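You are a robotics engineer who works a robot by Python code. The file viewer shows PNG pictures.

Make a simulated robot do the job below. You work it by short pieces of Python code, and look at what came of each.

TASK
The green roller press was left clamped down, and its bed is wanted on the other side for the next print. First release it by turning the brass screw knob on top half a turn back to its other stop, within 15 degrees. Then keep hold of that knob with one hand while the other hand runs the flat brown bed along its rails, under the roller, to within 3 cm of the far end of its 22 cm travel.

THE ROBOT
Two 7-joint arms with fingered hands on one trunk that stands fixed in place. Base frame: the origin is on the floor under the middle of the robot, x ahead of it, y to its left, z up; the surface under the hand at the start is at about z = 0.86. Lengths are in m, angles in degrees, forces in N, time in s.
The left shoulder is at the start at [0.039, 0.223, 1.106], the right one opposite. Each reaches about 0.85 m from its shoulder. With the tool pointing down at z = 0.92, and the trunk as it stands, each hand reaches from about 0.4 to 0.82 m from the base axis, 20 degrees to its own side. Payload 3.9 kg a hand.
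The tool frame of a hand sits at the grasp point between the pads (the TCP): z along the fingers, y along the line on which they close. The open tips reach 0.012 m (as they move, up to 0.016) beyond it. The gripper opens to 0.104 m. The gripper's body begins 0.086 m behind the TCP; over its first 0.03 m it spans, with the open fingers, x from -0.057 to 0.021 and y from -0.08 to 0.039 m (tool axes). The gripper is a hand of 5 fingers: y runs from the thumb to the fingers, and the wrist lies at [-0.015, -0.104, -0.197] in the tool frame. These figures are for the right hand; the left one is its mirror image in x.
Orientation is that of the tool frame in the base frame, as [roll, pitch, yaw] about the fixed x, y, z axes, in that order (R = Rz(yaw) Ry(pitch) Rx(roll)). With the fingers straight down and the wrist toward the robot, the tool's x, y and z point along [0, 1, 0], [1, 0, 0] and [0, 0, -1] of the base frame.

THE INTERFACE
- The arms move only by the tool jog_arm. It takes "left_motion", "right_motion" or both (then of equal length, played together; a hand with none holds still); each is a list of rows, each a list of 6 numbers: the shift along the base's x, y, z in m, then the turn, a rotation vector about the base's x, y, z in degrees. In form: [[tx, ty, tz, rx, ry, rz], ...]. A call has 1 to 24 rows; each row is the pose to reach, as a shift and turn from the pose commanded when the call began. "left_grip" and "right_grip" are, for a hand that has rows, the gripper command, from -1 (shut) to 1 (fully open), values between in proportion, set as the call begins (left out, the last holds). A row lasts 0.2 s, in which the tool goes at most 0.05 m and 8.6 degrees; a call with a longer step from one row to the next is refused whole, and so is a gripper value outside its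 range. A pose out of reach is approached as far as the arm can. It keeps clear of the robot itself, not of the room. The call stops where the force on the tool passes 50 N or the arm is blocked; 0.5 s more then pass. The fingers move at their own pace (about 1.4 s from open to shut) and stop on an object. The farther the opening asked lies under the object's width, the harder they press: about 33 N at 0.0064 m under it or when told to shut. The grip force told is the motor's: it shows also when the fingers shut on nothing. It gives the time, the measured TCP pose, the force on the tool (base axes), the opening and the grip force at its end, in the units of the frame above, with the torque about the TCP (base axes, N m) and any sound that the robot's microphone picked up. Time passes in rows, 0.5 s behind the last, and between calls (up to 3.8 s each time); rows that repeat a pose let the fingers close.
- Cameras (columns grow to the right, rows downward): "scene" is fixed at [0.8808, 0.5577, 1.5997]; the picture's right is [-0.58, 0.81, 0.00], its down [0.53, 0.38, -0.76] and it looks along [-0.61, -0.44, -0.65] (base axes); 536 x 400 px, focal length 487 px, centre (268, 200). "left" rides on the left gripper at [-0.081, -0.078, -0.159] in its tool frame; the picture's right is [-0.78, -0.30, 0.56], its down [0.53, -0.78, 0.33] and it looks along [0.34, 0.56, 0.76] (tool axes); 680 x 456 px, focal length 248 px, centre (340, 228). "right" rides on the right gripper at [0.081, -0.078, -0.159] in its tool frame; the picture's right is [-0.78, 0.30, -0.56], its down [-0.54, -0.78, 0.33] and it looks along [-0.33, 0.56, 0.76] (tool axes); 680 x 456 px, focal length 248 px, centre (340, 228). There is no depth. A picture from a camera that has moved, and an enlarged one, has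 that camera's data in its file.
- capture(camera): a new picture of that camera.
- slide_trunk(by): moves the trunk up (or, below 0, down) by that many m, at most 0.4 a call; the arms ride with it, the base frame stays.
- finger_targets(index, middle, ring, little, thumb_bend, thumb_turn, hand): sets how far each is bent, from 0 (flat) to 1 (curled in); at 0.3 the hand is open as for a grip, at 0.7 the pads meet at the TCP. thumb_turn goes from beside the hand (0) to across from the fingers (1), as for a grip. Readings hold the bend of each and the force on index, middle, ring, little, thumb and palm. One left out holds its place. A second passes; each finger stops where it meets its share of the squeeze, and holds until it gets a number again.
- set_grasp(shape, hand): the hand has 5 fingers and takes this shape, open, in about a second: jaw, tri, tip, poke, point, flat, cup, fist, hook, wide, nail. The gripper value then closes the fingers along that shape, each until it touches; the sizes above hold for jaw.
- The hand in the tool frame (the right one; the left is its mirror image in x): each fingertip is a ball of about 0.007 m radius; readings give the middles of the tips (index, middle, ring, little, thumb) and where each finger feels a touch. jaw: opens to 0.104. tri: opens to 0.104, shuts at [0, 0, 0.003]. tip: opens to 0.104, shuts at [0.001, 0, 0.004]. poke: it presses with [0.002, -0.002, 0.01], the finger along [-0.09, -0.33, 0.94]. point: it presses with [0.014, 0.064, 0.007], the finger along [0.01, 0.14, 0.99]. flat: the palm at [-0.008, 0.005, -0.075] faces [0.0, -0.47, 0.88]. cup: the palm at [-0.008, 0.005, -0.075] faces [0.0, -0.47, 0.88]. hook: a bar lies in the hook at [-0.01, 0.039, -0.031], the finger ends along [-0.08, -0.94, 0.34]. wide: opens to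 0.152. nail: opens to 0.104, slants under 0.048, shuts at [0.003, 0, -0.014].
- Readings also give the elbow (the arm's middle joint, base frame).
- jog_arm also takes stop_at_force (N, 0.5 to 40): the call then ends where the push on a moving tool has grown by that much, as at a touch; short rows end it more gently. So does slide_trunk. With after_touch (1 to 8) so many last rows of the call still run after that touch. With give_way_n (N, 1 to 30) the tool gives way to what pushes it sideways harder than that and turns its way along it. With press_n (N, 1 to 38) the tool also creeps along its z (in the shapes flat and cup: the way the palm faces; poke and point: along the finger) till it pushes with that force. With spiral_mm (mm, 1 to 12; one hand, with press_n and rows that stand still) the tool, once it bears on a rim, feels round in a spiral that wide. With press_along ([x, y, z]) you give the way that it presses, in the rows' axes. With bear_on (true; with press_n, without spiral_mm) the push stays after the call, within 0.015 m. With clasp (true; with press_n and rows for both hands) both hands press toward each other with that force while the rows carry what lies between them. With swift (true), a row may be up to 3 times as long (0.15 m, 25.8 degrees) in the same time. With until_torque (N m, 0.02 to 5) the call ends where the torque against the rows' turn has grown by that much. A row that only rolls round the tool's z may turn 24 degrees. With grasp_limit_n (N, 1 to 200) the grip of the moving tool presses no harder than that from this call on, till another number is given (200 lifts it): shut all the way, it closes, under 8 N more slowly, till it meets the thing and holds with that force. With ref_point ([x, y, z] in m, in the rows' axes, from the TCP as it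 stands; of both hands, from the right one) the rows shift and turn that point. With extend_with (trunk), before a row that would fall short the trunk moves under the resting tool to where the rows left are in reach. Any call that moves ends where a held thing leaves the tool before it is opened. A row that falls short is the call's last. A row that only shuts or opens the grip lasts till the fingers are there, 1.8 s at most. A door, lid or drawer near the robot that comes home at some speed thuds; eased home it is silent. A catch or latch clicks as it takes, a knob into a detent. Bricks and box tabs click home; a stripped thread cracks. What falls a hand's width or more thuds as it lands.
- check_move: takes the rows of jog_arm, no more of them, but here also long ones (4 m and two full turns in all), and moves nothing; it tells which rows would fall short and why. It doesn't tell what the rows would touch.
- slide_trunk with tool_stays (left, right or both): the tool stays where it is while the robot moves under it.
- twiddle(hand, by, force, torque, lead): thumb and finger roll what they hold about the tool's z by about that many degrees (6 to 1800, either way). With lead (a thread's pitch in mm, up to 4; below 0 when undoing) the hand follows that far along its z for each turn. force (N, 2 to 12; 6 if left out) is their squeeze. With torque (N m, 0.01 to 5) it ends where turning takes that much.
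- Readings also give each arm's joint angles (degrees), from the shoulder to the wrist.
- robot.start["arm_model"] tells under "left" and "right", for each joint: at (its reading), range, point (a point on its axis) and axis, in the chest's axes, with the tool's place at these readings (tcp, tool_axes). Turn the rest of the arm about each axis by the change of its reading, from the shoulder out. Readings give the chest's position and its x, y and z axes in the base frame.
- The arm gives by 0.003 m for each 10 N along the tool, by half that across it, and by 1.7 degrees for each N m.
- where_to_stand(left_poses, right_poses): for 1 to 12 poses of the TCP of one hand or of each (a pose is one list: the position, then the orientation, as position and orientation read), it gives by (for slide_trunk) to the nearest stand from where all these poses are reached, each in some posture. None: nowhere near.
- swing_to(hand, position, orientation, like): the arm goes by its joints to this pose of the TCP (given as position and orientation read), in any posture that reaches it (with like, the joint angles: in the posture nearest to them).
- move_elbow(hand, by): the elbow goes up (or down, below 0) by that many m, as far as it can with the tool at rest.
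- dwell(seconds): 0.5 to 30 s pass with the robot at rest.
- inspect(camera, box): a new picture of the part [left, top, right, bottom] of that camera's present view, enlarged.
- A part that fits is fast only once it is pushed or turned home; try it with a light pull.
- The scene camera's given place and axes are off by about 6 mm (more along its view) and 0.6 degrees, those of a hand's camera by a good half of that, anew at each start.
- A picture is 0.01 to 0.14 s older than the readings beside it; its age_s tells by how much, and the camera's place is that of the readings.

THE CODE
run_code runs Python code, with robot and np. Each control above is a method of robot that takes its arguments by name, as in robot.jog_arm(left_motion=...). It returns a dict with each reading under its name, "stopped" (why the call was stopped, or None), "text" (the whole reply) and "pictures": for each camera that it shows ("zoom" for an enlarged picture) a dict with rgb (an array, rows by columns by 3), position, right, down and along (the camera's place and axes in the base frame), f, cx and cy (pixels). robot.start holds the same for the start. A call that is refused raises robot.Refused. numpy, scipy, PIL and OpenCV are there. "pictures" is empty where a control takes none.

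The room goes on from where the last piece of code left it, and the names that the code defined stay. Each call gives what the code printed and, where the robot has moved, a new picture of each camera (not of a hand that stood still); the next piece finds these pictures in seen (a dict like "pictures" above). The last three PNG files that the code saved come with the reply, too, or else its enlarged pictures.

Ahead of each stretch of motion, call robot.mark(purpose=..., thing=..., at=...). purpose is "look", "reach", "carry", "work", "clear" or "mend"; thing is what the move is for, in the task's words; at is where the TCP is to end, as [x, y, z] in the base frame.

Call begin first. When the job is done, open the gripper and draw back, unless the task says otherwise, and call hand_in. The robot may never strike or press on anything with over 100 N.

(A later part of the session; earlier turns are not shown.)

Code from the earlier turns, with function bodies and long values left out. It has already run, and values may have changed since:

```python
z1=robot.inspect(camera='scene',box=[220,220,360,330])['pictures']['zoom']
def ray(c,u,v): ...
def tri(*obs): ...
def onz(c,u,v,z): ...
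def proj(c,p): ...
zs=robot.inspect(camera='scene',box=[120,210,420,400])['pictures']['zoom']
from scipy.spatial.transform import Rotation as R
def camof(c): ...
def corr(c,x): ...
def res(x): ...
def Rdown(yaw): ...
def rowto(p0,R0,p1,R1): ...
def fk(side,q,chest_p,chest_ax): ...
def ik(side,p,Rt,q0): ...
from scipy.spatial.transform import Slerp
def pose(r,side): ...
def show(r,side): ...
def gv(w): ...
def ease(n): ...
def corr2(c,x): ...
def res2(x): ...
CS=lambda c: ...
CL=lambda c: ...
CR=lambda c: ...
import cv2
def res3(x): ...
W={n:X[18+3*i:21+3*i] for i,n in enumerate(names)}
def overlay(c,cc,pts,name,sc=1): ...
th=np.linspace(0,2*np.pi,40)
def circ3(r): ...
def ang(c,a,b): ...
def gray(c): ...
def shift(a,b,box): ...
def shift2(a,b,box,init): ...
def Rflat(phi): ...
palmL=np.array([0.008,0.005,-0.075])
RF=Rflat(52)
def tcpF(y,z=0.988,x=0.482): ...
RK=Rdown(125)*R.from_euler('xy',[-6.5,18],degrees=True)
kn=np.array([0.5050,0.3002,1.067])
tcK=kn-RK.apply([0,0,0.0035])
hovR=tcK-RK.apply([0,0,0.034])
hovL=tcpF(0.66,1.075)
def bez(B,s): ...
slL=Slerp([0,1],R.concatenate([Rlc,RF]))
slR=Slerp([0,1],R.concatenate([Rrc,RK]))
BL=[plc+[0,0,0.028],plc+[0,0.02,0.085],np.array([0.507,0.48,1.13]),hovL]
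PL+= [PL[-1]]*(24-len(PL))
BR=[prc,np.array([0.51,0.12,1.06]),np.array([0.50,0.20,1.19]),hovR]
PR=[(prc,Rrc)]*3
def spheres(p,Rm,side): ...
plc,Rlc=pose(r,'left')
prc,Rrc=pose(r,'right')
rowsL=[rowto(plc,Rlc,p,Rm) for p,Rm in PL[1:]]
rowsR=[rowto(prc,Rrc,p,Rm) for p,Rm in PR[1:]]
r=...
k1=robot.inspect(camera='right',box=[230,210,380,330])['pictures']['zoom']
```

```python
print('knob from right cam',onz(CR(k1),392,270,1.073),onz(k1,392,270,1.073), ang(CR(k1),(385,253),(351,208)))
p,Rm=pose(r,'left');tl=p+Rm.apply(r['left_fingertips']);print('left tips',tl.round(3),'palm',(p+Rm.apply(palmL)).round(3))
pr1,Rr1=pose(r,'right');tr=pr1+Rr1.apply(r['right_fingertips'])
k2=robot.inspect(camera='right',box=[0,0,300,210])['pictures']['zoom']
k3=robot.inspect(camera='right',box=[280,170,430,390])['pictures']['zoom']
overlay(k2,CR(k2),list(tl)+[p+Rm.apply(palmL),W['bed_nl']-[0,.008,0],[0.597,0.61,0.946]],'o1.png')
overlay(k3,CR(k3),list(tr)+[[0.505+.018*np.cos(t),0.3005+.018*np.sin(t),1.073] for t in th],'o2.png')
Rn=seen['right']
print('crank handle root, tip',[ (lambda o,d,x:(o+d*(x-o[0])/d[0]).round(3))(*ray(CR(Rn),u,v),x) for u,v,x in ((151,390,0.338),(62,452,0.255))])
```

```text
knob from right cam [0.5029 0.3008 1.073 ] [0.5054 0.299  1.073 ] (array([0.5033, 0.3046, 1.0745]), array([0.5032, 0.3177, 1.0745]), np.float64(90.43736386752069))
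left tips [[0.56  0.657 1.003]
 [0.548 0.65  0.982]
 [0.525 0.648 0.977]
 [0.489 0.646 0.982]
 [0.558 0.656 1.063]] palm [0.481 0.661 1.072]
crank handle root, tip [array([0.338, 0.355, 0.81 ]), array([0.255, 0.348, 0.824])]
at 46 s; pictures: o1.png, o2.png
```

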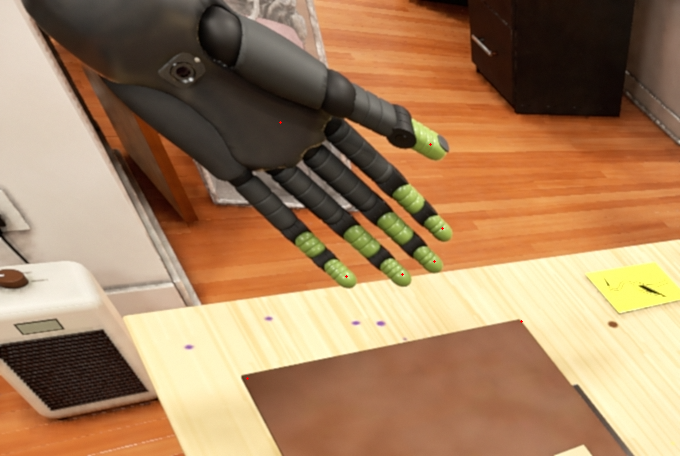

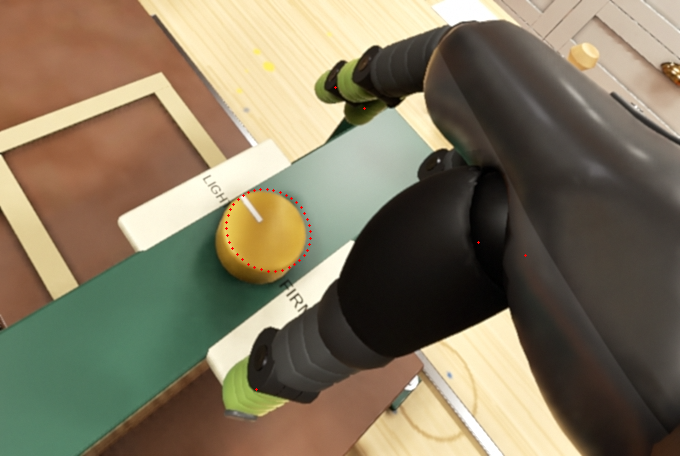

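```python
tcK=np.array([0.5042,0.3003,1.067])-RK.apply([0,0,0.0035])
dR=tcK-pr1;dL=np.array([0,0.642-0.661,0.979-1.072]);print(dR,dL)
ss=np.arange(1,9)/8
r=robot.jog_arm(left_motion=[list(dL*[1,s*s,s])+[0,0,0] for s in ss],right_motion=[list(dR*s)+[0,0,0] for s in ss],right_grip=gv(0.056),stop_at_force=6)
print(r['stopped'],r['right_position'],r['right_wrist_force'],r['right_finger forces'],r['left_position'],r['left_wrist_force'])
if r['stopped'] is None:
    r=robot.jog_arm(right_motion=[[0]*6],right_grip=-1,grasp_limit_n=20)
print(r['text'])
m1=robot.inspect(camera='right',box=[250,210,400,330])['pictures']['zoom']
m2=robot.inspect(camera='right',box=[0,0,300,210])['pictures']['zoom']
```

```text
[-0.00410819  0.00989248 -0.0334927 ] [ 0.    -0.019 -0.093]
stopped in row 8 (right hand): the force on the tool changed by as much as was asked; the commanded pose now lies on the row's line, as far along as the tool got [0.5041, 0.2982, 1.0739] [0.4, 0.4, 0.9] [0.1, 0.0, 0.0, 0.1, 1.1, 0.0] [0.5074, 0.574, 0.9636] [0.0, -0.6, 0.1]
t: 50.6
left_position: [0.5074, 0.574, 0.9636]
left_orientation: [-118.2, 38.0, 180.0]
left_wrist_force: [0.0, -0.6, 0.1]
left_moment: [-0.01, 0.0, -0.04]
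left_width: 0.0
left_gripper_force: 0.1
left_shape: flat
left_bend: [0.0, 0.0, 0.0, 0.0, 0.32, 0.0]
left_finger forces: [0.0, 0.0, 0.1, 0.0, 0.1, 0.1]
left_fingertips: [[-0.0122, 0.0958, -0.0236], [0.0105, 0.1056, -0.019], [0.0322, 0.0974, -0.0238], [0.0544, 0.0761, -0.0363], [-0.0413, 0.0576, -0.0467]]
left_joint angles: [-58.9, 102.3, 53.8, 52.6, 143.9, -68.0, 43.0]
left_elbow: [0.1197, 0.5423, 1.1326]
right_position: [0.5041, 0.2982, 1.0739]
right_orientation: [173.6, -17.9, 125.0]
right_wrist_force: [0.4, 0.4, 0.9]
right_moment: [-0.03, 0.03, -0.01]
right_width: 0.0548
right_gripper_force: 0.1
right_shape: tri
right_bend: [0.49, 0.49, 0.95, 0.96, 0.49, 1.0]
right_finger forces: [0.1, 0.0, 0.0, 0.1, 1.1, 0.0]
right_fingertips: [[0.0079, 0.0351, 0.004], [-0.0085, 0.0348, 0.0044], [-0.0255, -0.0072, -0.0544], [-0.0371, -0.0077, -0.0614], [-0.0007, -0.0357, 0.0029]]
right_touch: [-, -, -, -, [-0.0067, -0.039, 0.0109]]
right_joint angles: [114.4, -15.4, -88.9, 56.1, -90.3, 53.2, -130.3]
right_elbow: [0.3336, -0.1129, 1.2043]
left joints allow a turn about the tool's z of: [20.0, -30.0]
right joints allow a turn about the tool's z of: [20.0, -20.0]
trunk travel left (down, up): [-0.225, 0.167]
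chest position: [0.0008, 0.0038, 1.1085]
chest axes: [[0.9948, -0.0003, -0.1019], [0.0, 1.0, -0.0035], [0.1019, 0.0035, 0.9948]]
stopped in row 8 (right hand): the force on the tool changed by as much as was asked; the commanded pose now lies on the row's line, as far along as the tool got
at 51 s; pictures: scene, right, left, 101_zoom.png, 102_zoom.png
```

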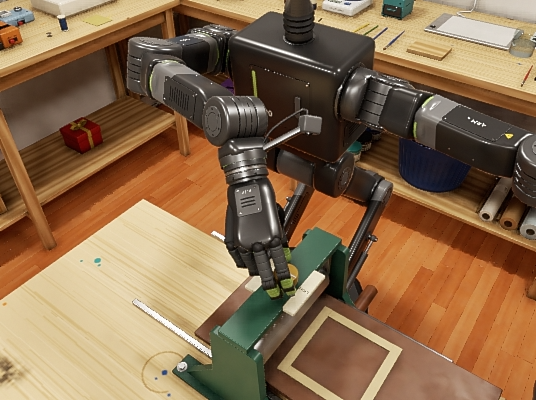

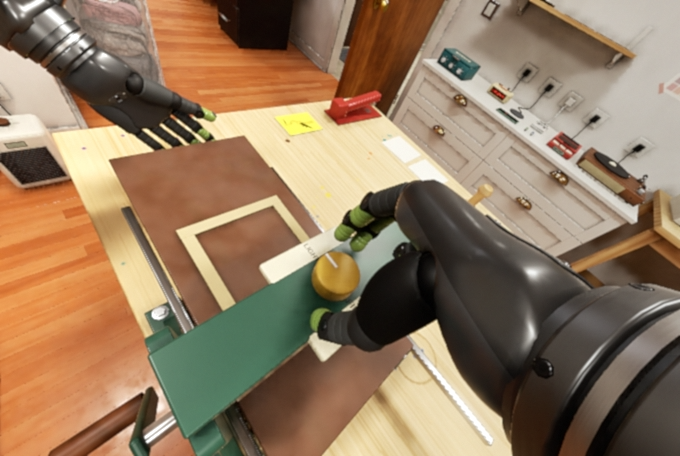

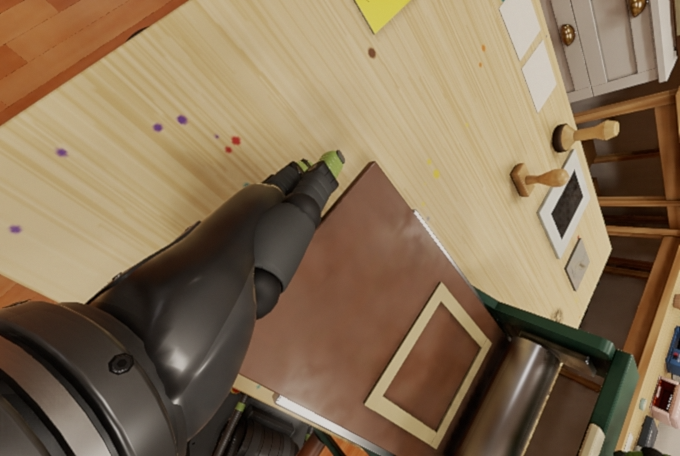

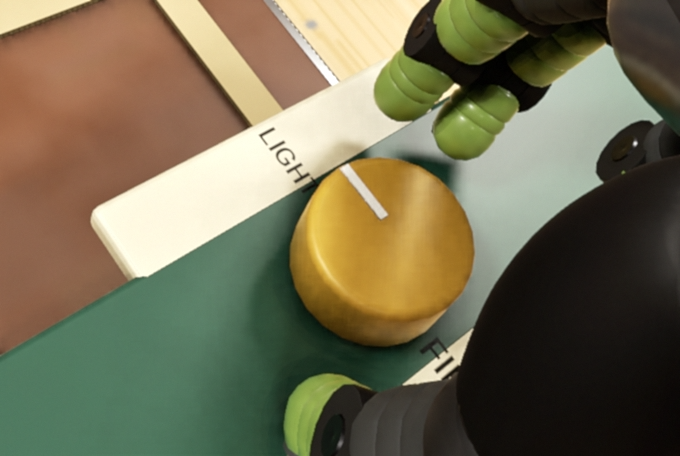

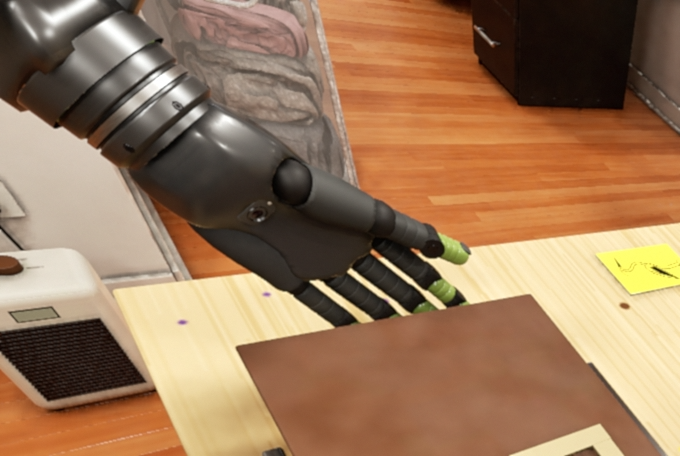

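```python
r=robot.jog_arm(right_motion=[[0]*6],right_grip=-1,grasp_limit_n=20)
print(r['text'])
m3=robot.inspect(camera='right',box=[250,210,400,330])['pictures']['zoom']
p,Rm=pose(r,'left');tl=p+Rm.apply(r['left_fingertips']);print('left tips',tl.round(3),'palm',(p+Rm.apply(palmL)).round(3))
p,Rm=pose(r,'right');print([None if t is None else (p+Rm.apply(t)).round(4) for t in r['right_touch']])
```

```text
t: 52.6
left_position: [0.5079, 0.5746, 0.9643]
left_orientation: [-118.2, 38.0, 180.0]
left_wrist_force: [-0.6, -0.3, 0.1]
left_mean force: [-0.01, -0.2, 0.06]
left_moment: [0.01, -0.02, 0.02]
left_width: 0.0
left_gripper_force: 0.0
left_shape: flat
left_bend: [0.0, 0.0, 0.0, 0.0, 0.32, 0.0]
left_finger forces: [0.0, 0.0, 0.1, 0.0, 0.1, 0.0]
left_fingertips: [[-0.0122, 0.0958, -0.0236], [0.0105, 0.1056, -0.019], [0.0322, 0.0974, -0.0238], [0.0544, 0.0761, -0.0363], [-0.0413, 0.0576, -0.0467]]
left_joint angles: [-58.8, 102.3, 53.8, 52.7, 143.8, -67.9, 43.1]
left_elbow: [0.1197, 0.5423, 1.1326]
right_position: [0.5047, 0.2991, 1.0731]
right_orientation: [173.4, -18.1, 125.1]
right_wrist_force: [2.1, 1.6, -0.6]
right_mean force: [0.93, 0.46, 0.46]
right_moment: [-0.01, 0.02, 0.03]
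right_width: 0.0285
right_gripper_force: 20.0
right_shape: tri
right_bend: [0.59, 0.6, 0.98, 1.0, 0.58, 1.0]
right_finger forces: [9.2, 7.7, 0.0, 0.1, 15.4, 0.1]
right_fingertips: [[0.0087, 0.0205, 0.0036], [-0.0099, 0.0214, 0.0039], [-0.0256, -0.0068, -0.0594], [-0.0366, -0.008, -0.0666], [0.0007, -0.0217, 0.0023]]
right_touch: [[0.0072, 0.0173, 0.0035], [-0.0085, 0.0159, 0.0038], -, -, [-0.0007, -0.0173, 0.003]]
right_joint angles: [114.4, -15.2, -89.0, 56.4, -90.5, 53.0, -130.1]
right_elbow: [0.3338, -0.1187, 1.2031]
right joints allow a turn about the tool's z of: [20.0, -20.0]
trunk travel left (down, up): [-0.225, 0.167]
chest position: [0.0012, 0.0043, 1.1085]
chest axes: [[0.9948, -0.0004, -0.1022], [0.0, 1.0, -0.004], [0.1022, 0.004, 0.9948]]
left tips [[0.563 0.641 0.914]
 [0.551 0.641 0.892]
 [0.528 0.642 0.886]
 [0.496 0.643 0.891]
 [0.558 0.643 0.967]] palm [0.482 0.643 0.984]
[array([0.5149, 0.3152, 1.0739]), array([0.5223, 0.3023, 1.0686]), None, None, array([0.4904, 0.2901, 1.0682])]
at 53 s; pictures: scene, right, 105_zoom.png
```

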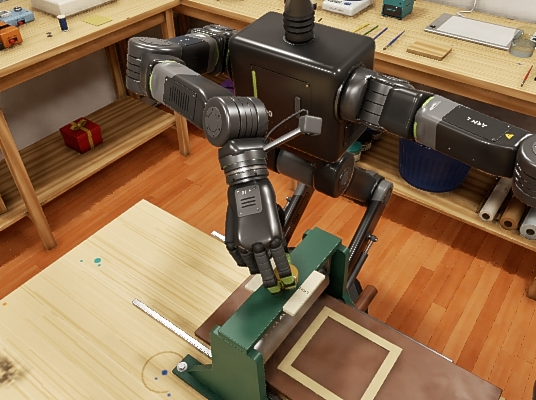

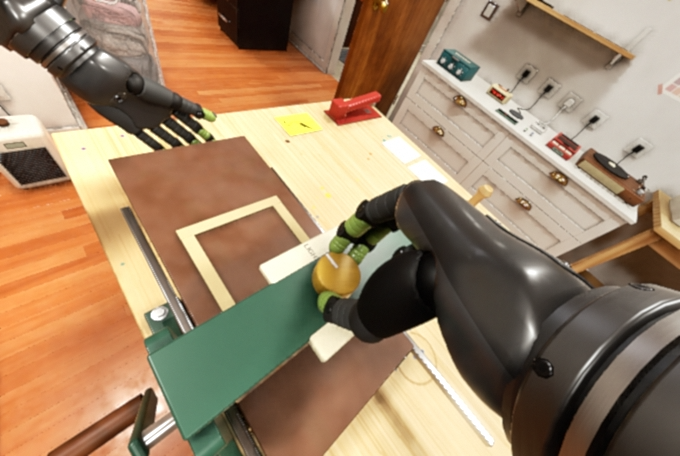

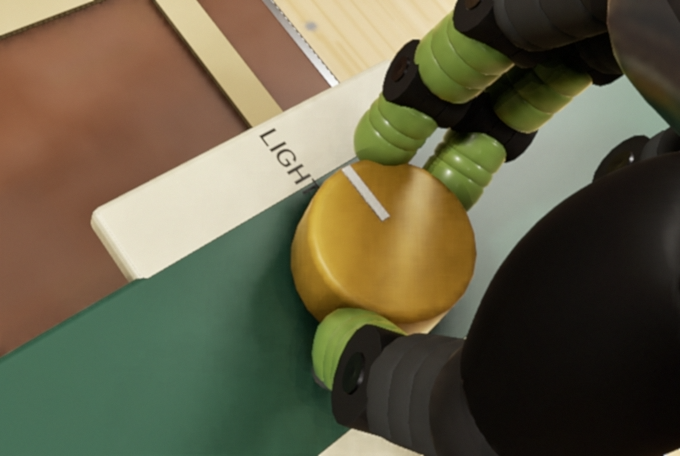

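```python
robot.mark(purpose='work',thing='flat brown bed',at=[0.508,0.335,0.964])
rows=[[0,-y,0,0,0,0] for y in np.linspace(0,0.10,25)[1:]]
r=robot.jog_arm(left_motion=rows,stop_at_force=40)
print(r['text'])
n1=robot.inspect(camera='right',box=[0,0,400,456])['pictures']['zoom']
n2=robot.inspect(camera='scene',box=[100,200,536,400])['pictures']['zoom']
```

```text
t: 57.0
left_position: [0.5073, 0.5272, 0.9636]
left_orientation: [-120.9, 38.0, 179.4]
left_wrist_force: [3.7, 12.2, -3.8]
left_moment: [0.01, 0.03, 0.18]
left_width: 0.0961
left_gripper_force: 0.0
left_shape: flat
left_bend: [0.03, 0.01, 0.01, 0.03, 0.32, 0.0]
left_finger forces: [11.9, 0.0, 0.0, 0.0, 0.0, 0.0]
left_fingertips: [[-0.0102, 0.0945, -0.0219], [0.0105, 0.1044, -0.0181], [0.0313, 0.0971, -0.0232], [0.0554, 0.0741, -0.0336], [-0.0413, 0.0576, -0.0467]]
left_touch: [[-0.0114, 0.0713, -0.0391], -, -, -, -]
left_joint angles: [-50.0, 95.9, 51.8, 71.6, 129.8, -60.1, 57.3]
left_elbow: [0.0876, 0.5448, 1.1213]
right_position: [0.5047, 0.2988, 1.0731]
right_orientation: [173.6, -18.1, 125.3]
right_wrist_force: [0.4, 1.7, -0.8]
right_moment: [-0.02, -0.03, 0.02]
right_width: 0.0276
right_gripper_force: 19.9
right_shape: tri
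right_bend: [0.59, 0.6, 1.0, 1.0, 0.57, 1.0]
right_finger forces: [9.6, 8.7, 0.0, 0.0, 17.4, 0.1]
right_fingertips: [[0.0087, 0.0205, 0.0036], [-0.0102, 0.0215, 0.0033], [-0.0249, -0.0049, -0.0647], [-0.0369, -0.0048, -0.0711], [0.0009, -0.0216, 0.0026]]
right_touch: [[0.0068, 0.0171, 0.0028], [-0.0079, 0.0171, 0.0041], -, -, [0.0001, -0.0172, 0.0031]]
right_joint angles: [114.5, -14.8, -88.8, 56.9, -90.5, 53.1, -130.0]
right_elbow: [0.3325, -0.122, 1.2075]
left joints allow a turn about the tool's z of: [40.0, -60.0]
trunk travel left (down, up): [-0.225, 0.167]
chest position: [0.0014, 0.0068, 1.1079]
chest axes: [[0.9947, -0.0021, -0.1027], [0.0014, 1.0, -0.0066], [0.1027, 0.0064, 0.9947]]
stopped in row 19 (left hand): the force on the tool changed by as much as was asked; the commanded pose now lies on the row's line, as far along as the tool got
at 57 s; pictures: scene, left, 108_zoom.png, 109_zoom.png
```

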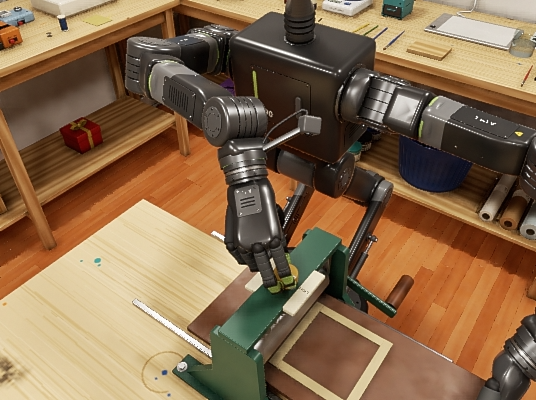

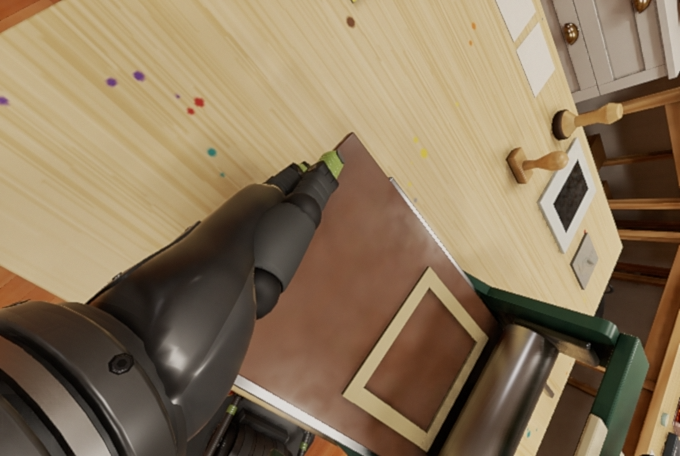

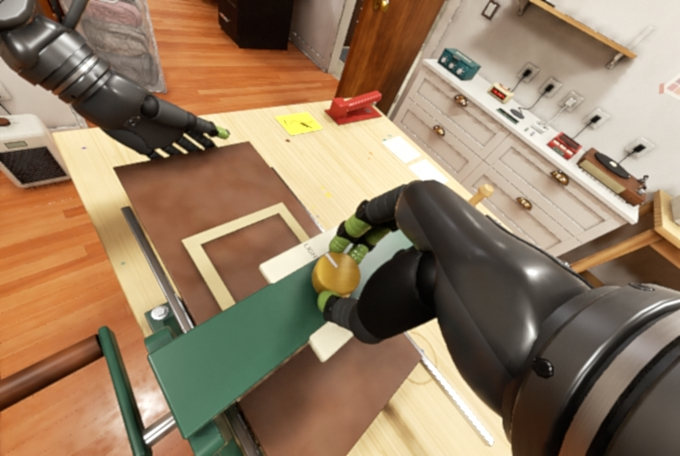

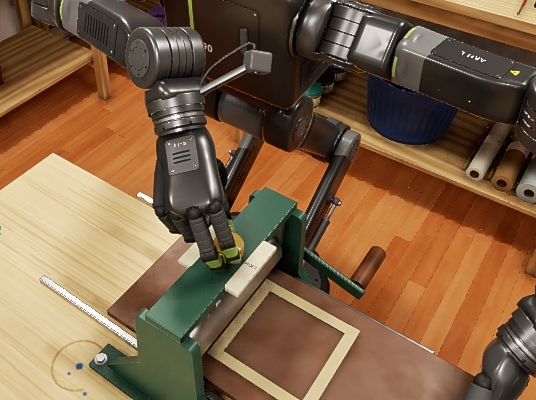

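```python
Sn=seen['scene']
print('frame near-left now',onz(CS(n2),359,332,0.950),'was',W['fr_nl'].round(4))
print('crank end',(lambda o,d,x:(o+d*(x-o[0])/d[0]).round(3))(*ray(CR(n1),104,335),0.338))
ys=list(np.arange(1,10)*0.004)+list(np.linspace(0.036,0.165,16)[1:])
r=robot.jog_arm(left_motion=[[0,-y,0,0,0,0] for y in ys],stop_at_force=38)
print(r['text'])
n3=robot.inspect(camera='right',box=[0,0,680,456])['pictures']['zoom']
n4=robot.inspect(camera='scene',box=[60,200,500,400])['pictures']['zoom']
```

```text
frame near-left now [0.4403 0.4545 0.95  ] was [0.4376 0.4775 0.9503]
crank end [0.338 0.413 0.902]
t: 64.6
left_position: [0.5059, 0.3601, 0.9619]
left_orientation: [-120.5, 37.8, 179.8]
left_wrist_force: [3.5, 7.8, -4.5]
left_moment: [-0.11, 0.12, 0.07]
left_width: 0.0961
left_gripper_force: 0.1
left_shape: flat
left_bend: [0.07, 0.0, 0.0, 0.0, 0.32, 0.0]
left_finger forces: [9.0, 0.0, 0.1, 0.0, 0.1, 0.0]
left_fingertips: [[-0.0109, 0.0889, -0.0166], [0.0097, 0.1061, -0.0188], [0.0327, 0.0981, -0.0246], [0.0549, 0.0756, -0.0363], [-0.0413, 0.0576, -0.0467]]
left_touch: [[-0.0122, 0.0672, -0.0346], -, -, -, -]
left_joint angles: [-44.1, 95.4, 47.4, 104.3, 107.5, -45.6, 93.7]
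left_elbow: [0.0791, 0.5458, 1.1262]
right_position: [0.5059, 0.2995, 1.0732]
right_orientation: [174.0, -18.0, 124.9]
right_wrist_force: [1.2, 2.8, 0.0]
right_moment: [-0.02, -0.01, -0.02]
right_width: 0.0259
right_gripper_force: 20.0
right_shape: tri
right_bend: [0.59, 0.6, 1.0, 1.0, 0.58, 1.0]
right_finger forces: [10.4, 9.0, 0.0, 0.1, 16.5, 0.0]
right_fingertips: [[0.0087, 0.0205, 0.0036], [-0.0092, 0.0201, 0.0037], [-0.0249, -0.0049, -0.0647], [-0.0369, -0.0048, -0.0711], [0.0012, -0.022, 0.0032]]
right_touch: [[0.008, 0.0163, 0.0043], [-0.0066, 0.0159, 0.0038], -, -, [0.0003, -0.0183, 0.0024]]
right_joint angles: [114.5, -15.2, -88.7, 56.2, -90.2, 53.4, -130.4]
right_elbow: [0.3329, -0.1169, 1.2066]
left joints allow a turn about the tool's z of: [30.0, -100.0]
trunk travel left (down, up): [-0.225, 0.167]
chest position: [0.0018, 0.0055, 1.1086]
chest axes: [[0.9947, -0.0018, -0.1029], [0.0013, 1.0, -0.0054], [0.1029, 0.0052, 0.9947]]
at 65 s; pictures: scene, left, 112_zoom.png, 113_zoom.png
```

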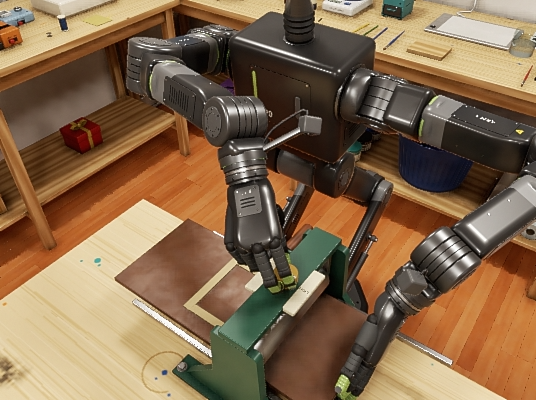

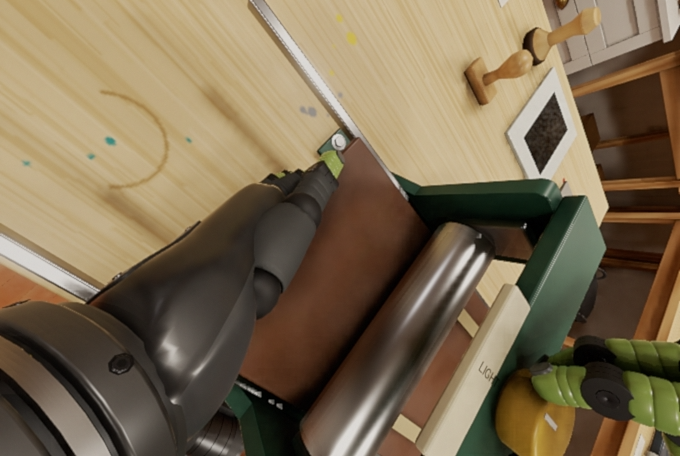

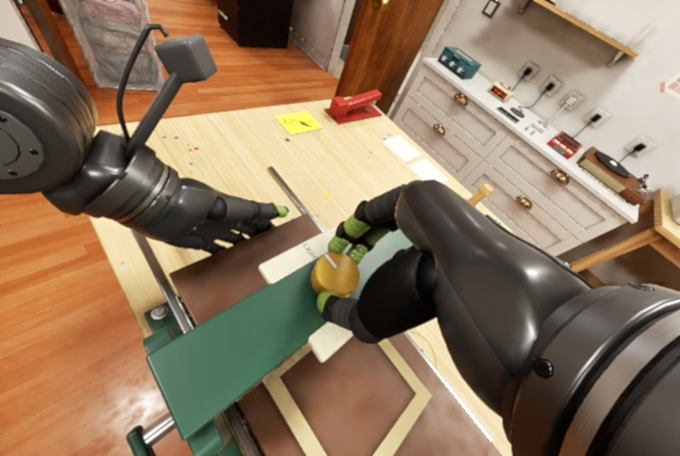

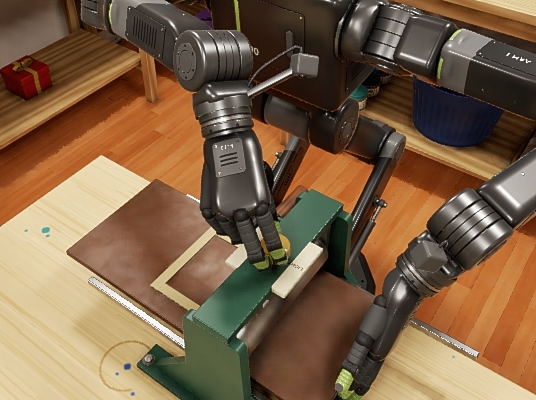

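```python
zb=0.945
def bedtravel():
    z=robot.inspect(camera='scene',box=[80,190,230,300])['pictures']['zoom'];return z
print('start',onz(CS(zs),139,282,zb))
print('now',onz(CS(n4),66,253,zb),onz(CS(n4),156,179,zb))
print('trailing',onz(CR(n3),170,275,zb),onz(CR(n3),306,213,zb))
n5=bedtravel()
```

```text
start [0.5972 0.2004 0.945 ]
now [0.6009 0.0079 0.945 ] [0.4125 0.0051 0.945 ]
trailing [0.4109 0.4231 0.945 ] [0.597  0.4257 0.945 ]
at 65 s; pictures: 115_zoom.png
```

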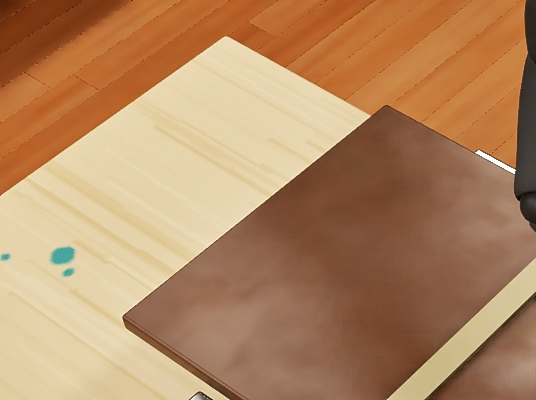

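```python
r=robot.jog_arm(left_motion=[[0,-0.025*s,0,0,0,0] for s in ease(7)],stop_at_force=25)
print(r['text'])
n6=bedtravel()
n7=robot.inspect(camera='right',box=[100,150,420,370])['pictures']['zoom']
m=cv2.matchTemplate(gray(n6),gray(n5)[300:335,110:150],cv2.TM_CCOEFF_NORMED);_,mx,_,loc=cv2.minMaxLoc(m)
u,v=np.array([123,318])+np.array(loc)-[110,300];print(mx,u,v,onz(CS(n5),123,318,zb),onz(CS(n6),u,v,zb))
```

```text
t: 66.7
left_position: [0.5065, 0.3406, 0.9629]
left_orientation: [-120.8, 38.0, 179.5]
left_wrist_force: [0.0, 15.0, -4.3]
left_moment: [0.04, 0.01, 0.04]
left_width: 0.0002
left_gripper_force: 0.0
left_shape: flat
left_bend: [0.0, 0.0, 0.0, 0.0, 0.32, 0.0]
left_finger forces: [8.4, 0.0, 0.1, 6.7, 0.0, 0.1]
left_fingertips: [[-0.0122, 0.0981, -0.0268], [0.0097, 0.1061, -0.0188], [0.0327, 0.0981, -0.0246], [0.0552, 0.0757, -0.0363], [-0.0413, 0.0576, -0.0467]]
left_touch: [[-0.013, 0.0727, -0.042], -, -, [0.0502, 0.0305, -0.0668], -]
left_joint angles: [-43.7, 97.1, 46.5, 107.3, 104.5, -43.7, 99.1]
left_elbow: [0.0897, 0.5446, 1.1292]
right_position: [0.5058, 0.2998, 1.0732]
right_orientation: [173.9, -17.8, 125.0]
right_wrist_force: [0.3, 0.8, -0.7]
right_moment: [-0.03, -0.03, 0.02]
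right_width: 0.0262
right_gripper_force: 20.0
right_shape: tri
right_bend: [0.59, 0.6, 1.0, 1.0, 0.58, 1.0]
right_finger forces: [10.9, 9.4, 0.0, 0.1, 17.6, 0.0]
right_fingertips: [[0.0087, 0.0205, 0.0036], [-0.0092, 0.0201, 0.0037], [-0.0249, -0.0049, -0.0647], [-0.0369, -0.0048, -0.0711], [-0.001, -0.0216, 0.0037]]
right_touch: [[0.0069, 0.0174, 0.0028], [-0.0069, 0.0155, 0.0037], -, -, [0.0003, -0.0181, 0.0038]]
right_joint angles: [114.4, -15.0, -88.8, 56.3, -90.2, 53.5, -130.4]
right_elbow: [0.3343, -0.1178, 1.2037]
left joints allow a turn about the tool's z of: [30.0, -100.0]
trunk travel left (down, up): [-0.225, 0.167]
chest position: [0.0015, 0.0073, 1.1087]
chest axes: [[0.9948, -0.0003, -0.1023], [-0.0003, 1.0, -0.0063], [0.1023, 0.0063, 0.9947]]
0.9864791035652161 108 308 [0.5988 0.006  0.945 ] [ 0.5989 -0.0049  0.945 ]
at 67 s; pictures: scene, left, 117_zoom.png, 118_zoom.png
```

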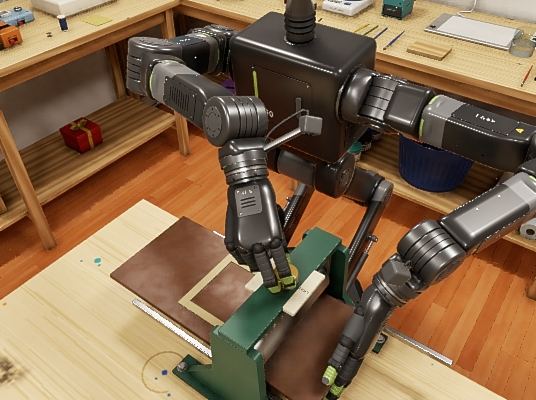

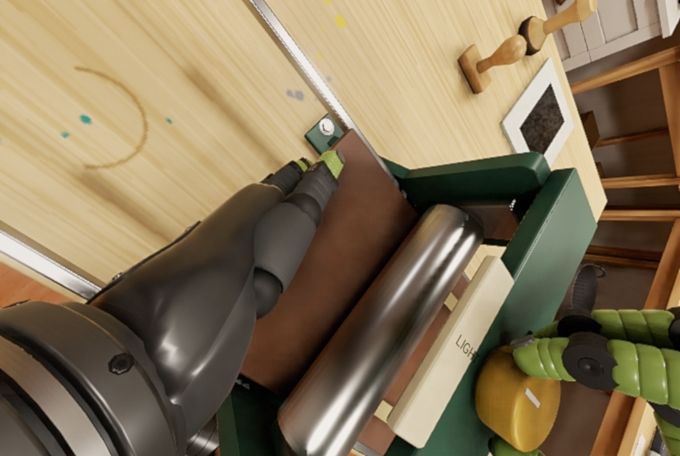

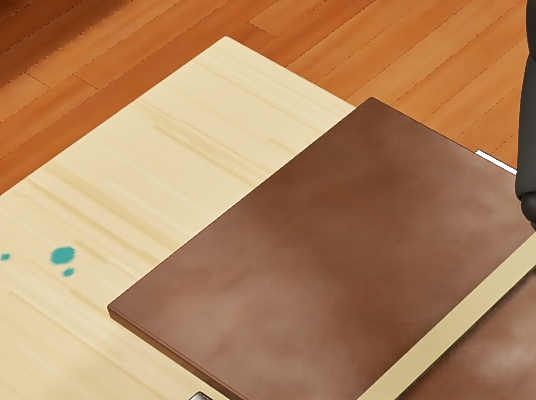

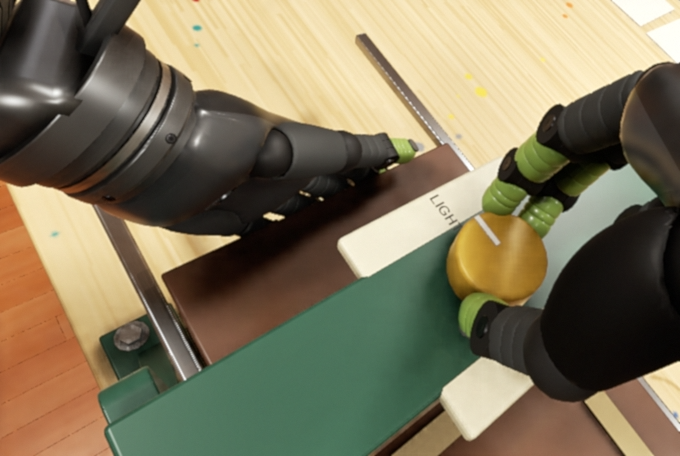

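```python
print('trailing',onz(CR(n7),163,275,zb),onz(CR(n7),449,144,zb))
p,Rm=pose(r,'left')
robot.mark(purpose='clear',thing='flat brown bed',at=[float(v) for v in (p+[-0.01,0.11,0.16]).round(3)])
B=[np.zeros(3),np.array([0,0.07,0.0]),np.array([0,0.09,0.06]),np.array([-0.01,0.11,0.16])]
r=robot.jog_arm(left_motion=[list(bez(B,s))+[0,0,0] for s in ease(10)])
print(r['stopped'],r['left_position'],r['left_wrist_force'])
p,Rm=pose(r,'right')
robot.mark(purpose='clear',thing='brass screw knob',at=[float(v) for v in (p+[-0.02,-0.13,0.12]).round(3)])
r=robot.jog_arm(right_motion=[[0]*6],right_grip=gv(0.05))
print(r['stopped'],r['right_finger forces'],r['right_wrist_force'])
B=[np.zeros(3),np.array([0.003,-0.014,0.06]),np.array([0,-0.06,0.10]),np.array([-0.02,-0.13,0.12])]
r=robot.jog_arm(right_motion=[list(bez(B,s))+[0,0,0] for s in ease(10)],right_grip=gv(0.06))
print(r['text'])
q1=robot.inspect(camera='scene',box=[220,220,360,330])['pictures']['zoom']
q2=bedtravel()
```

```text
trailing [0.4111 0.4124 0.945 ] [0.5988 0.4113 0.945 ]
None [0.4966, 0.4412, 1.1259] [0.3, 0.3, -0.2]
None [0.0, 0.1, 0.0, 0.1, 0.1, 0.0] [0.4, 0.8, -0.1]
t: 75.0
left_position: [0.4949, 0.44, 1.1249]
left_orientation: [-120.5, 38.2, 179.1]
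left_wrist_force: [0.0, -0.1, -0.3]
left_moment: [-0.01, 0.0, 0.03]
left_width: 0.0961
left_gripper_force: 0.0
left_shape: flat
left_bend: [0.01, 0.0, 0.0, 0.01, 0.32, 0.0]
left_finger forces: [0.1, 0.0, 0.0, 0.0, 0.0, 0.0]
left_fingertips: [[-0.0124, 0.0965, -0.0238], [0.0097, 0.1061, -0.0188], [0.0327, 0.0981, -0.0246], [0.0555, 0.074, -0.0358], [-0.0413, 0.0576, -0.0467]]
left_joint angles: [-27.7, 99.0, 54.0, 84.1, 118.7, -73.9, 83.7]
left_elbow: [0.0867, 0.5438, 1.1624]
right_position: [0.4874, 0.166, 1.1935]
right_orientation: [173.7, -18.0, 125.1]
right_wrist_force: [-0.3, 1.5, -0.1]
right_moment: [0.0, -0.01, -0.02]
right_width: 0.0595
right_gripper_force: 0.0
right_shape: tri
right_bend: [0.47, 0.47, 0.95, 0.96, 0.48, 1.0]
right_finger forces: [0.1, 0.0, 0.1, 0.0, 0.0, 0.0]
right_fingertips: [[0.0089, 0.0376, 0.0042], [-0.0092, 0.0364, 0.003], [-0.0249, -0.0068, -0.0551], [-0.0364, -0.0096, -0.0623], [0.0005, -0.0384, 0.0037]]
right_joint angles: [124.8, 6.0, -83.2, 73.4, -80.0, 63.1, -133.1]
right_elbow: [0.323, -0.2395, 1.2732]
right joints allow a turn about the tool's z of: [60.0, -30.0]
trunk travel left (down, up): [-0.225, 0.167]
chest position: [-0.0006, 0.0027, 1.1116]
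chest axes: [[0.9951, -0.0002, -0.0984], [0.0, 1.0, -0.0022], [0.0984, 0.0022, 0.9951]]
at 75 s; pictures: scene, right, left, 123_zoom.png, 124_zoom.png
```

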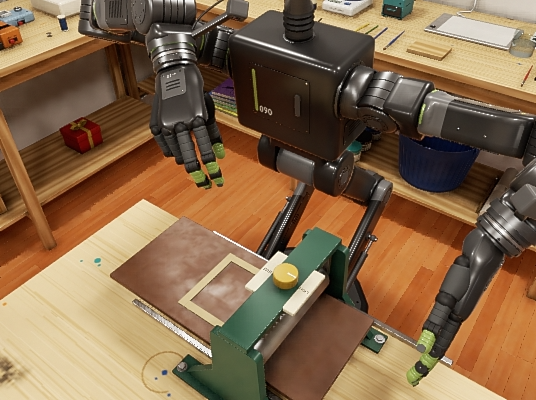

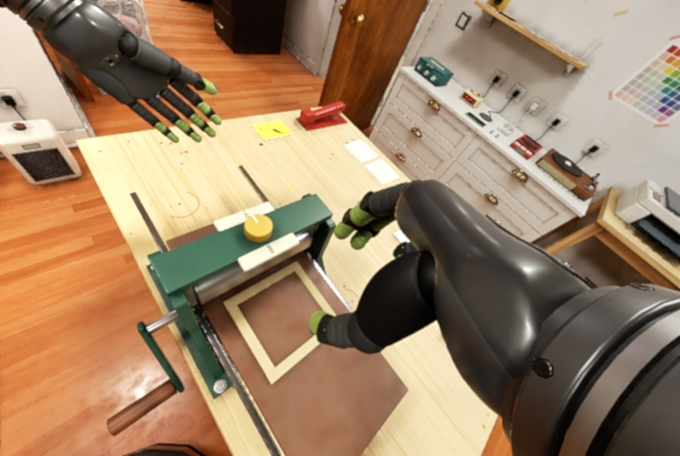

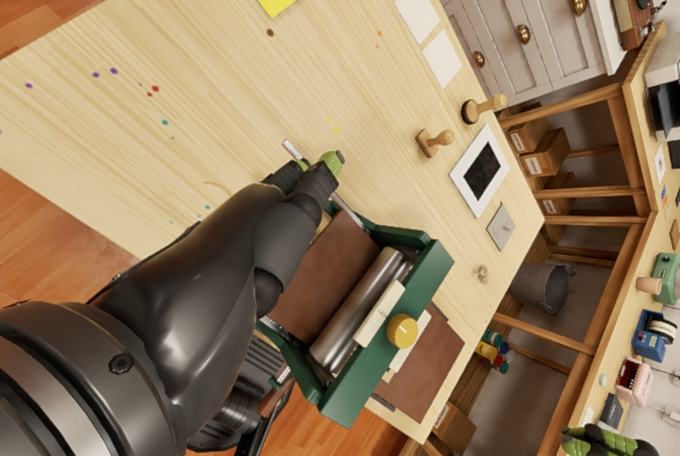

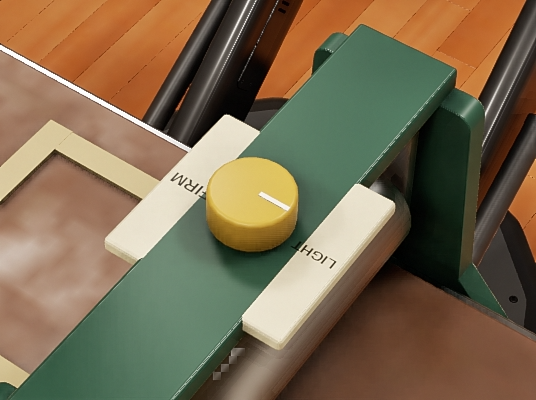

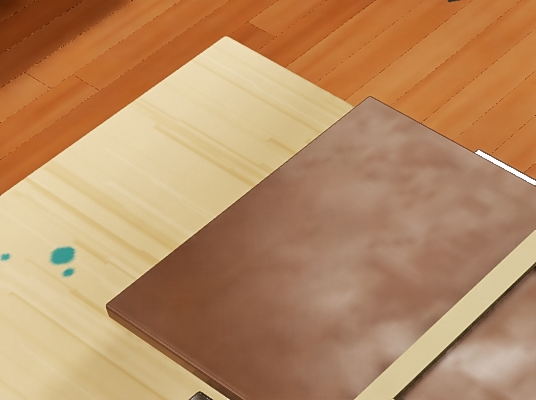

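```python
a0=ang(CS(z1),(244,184),(216,172))[2];a1_=ang(CS(q1),(259,194),(289,207))[2]
print('knob turned',a1_-a0)
print('bed travel',onz(CS(zs),139,282,zb)[1]-onz(CS(q2),106,307,zb)[1])
```

```text
knob turned 179.70502556031113
bed travel 0.2066
at 75 s; pictures: none, as the robot has not moved
```

Request:
hand_in()

```text
Handed in.
```

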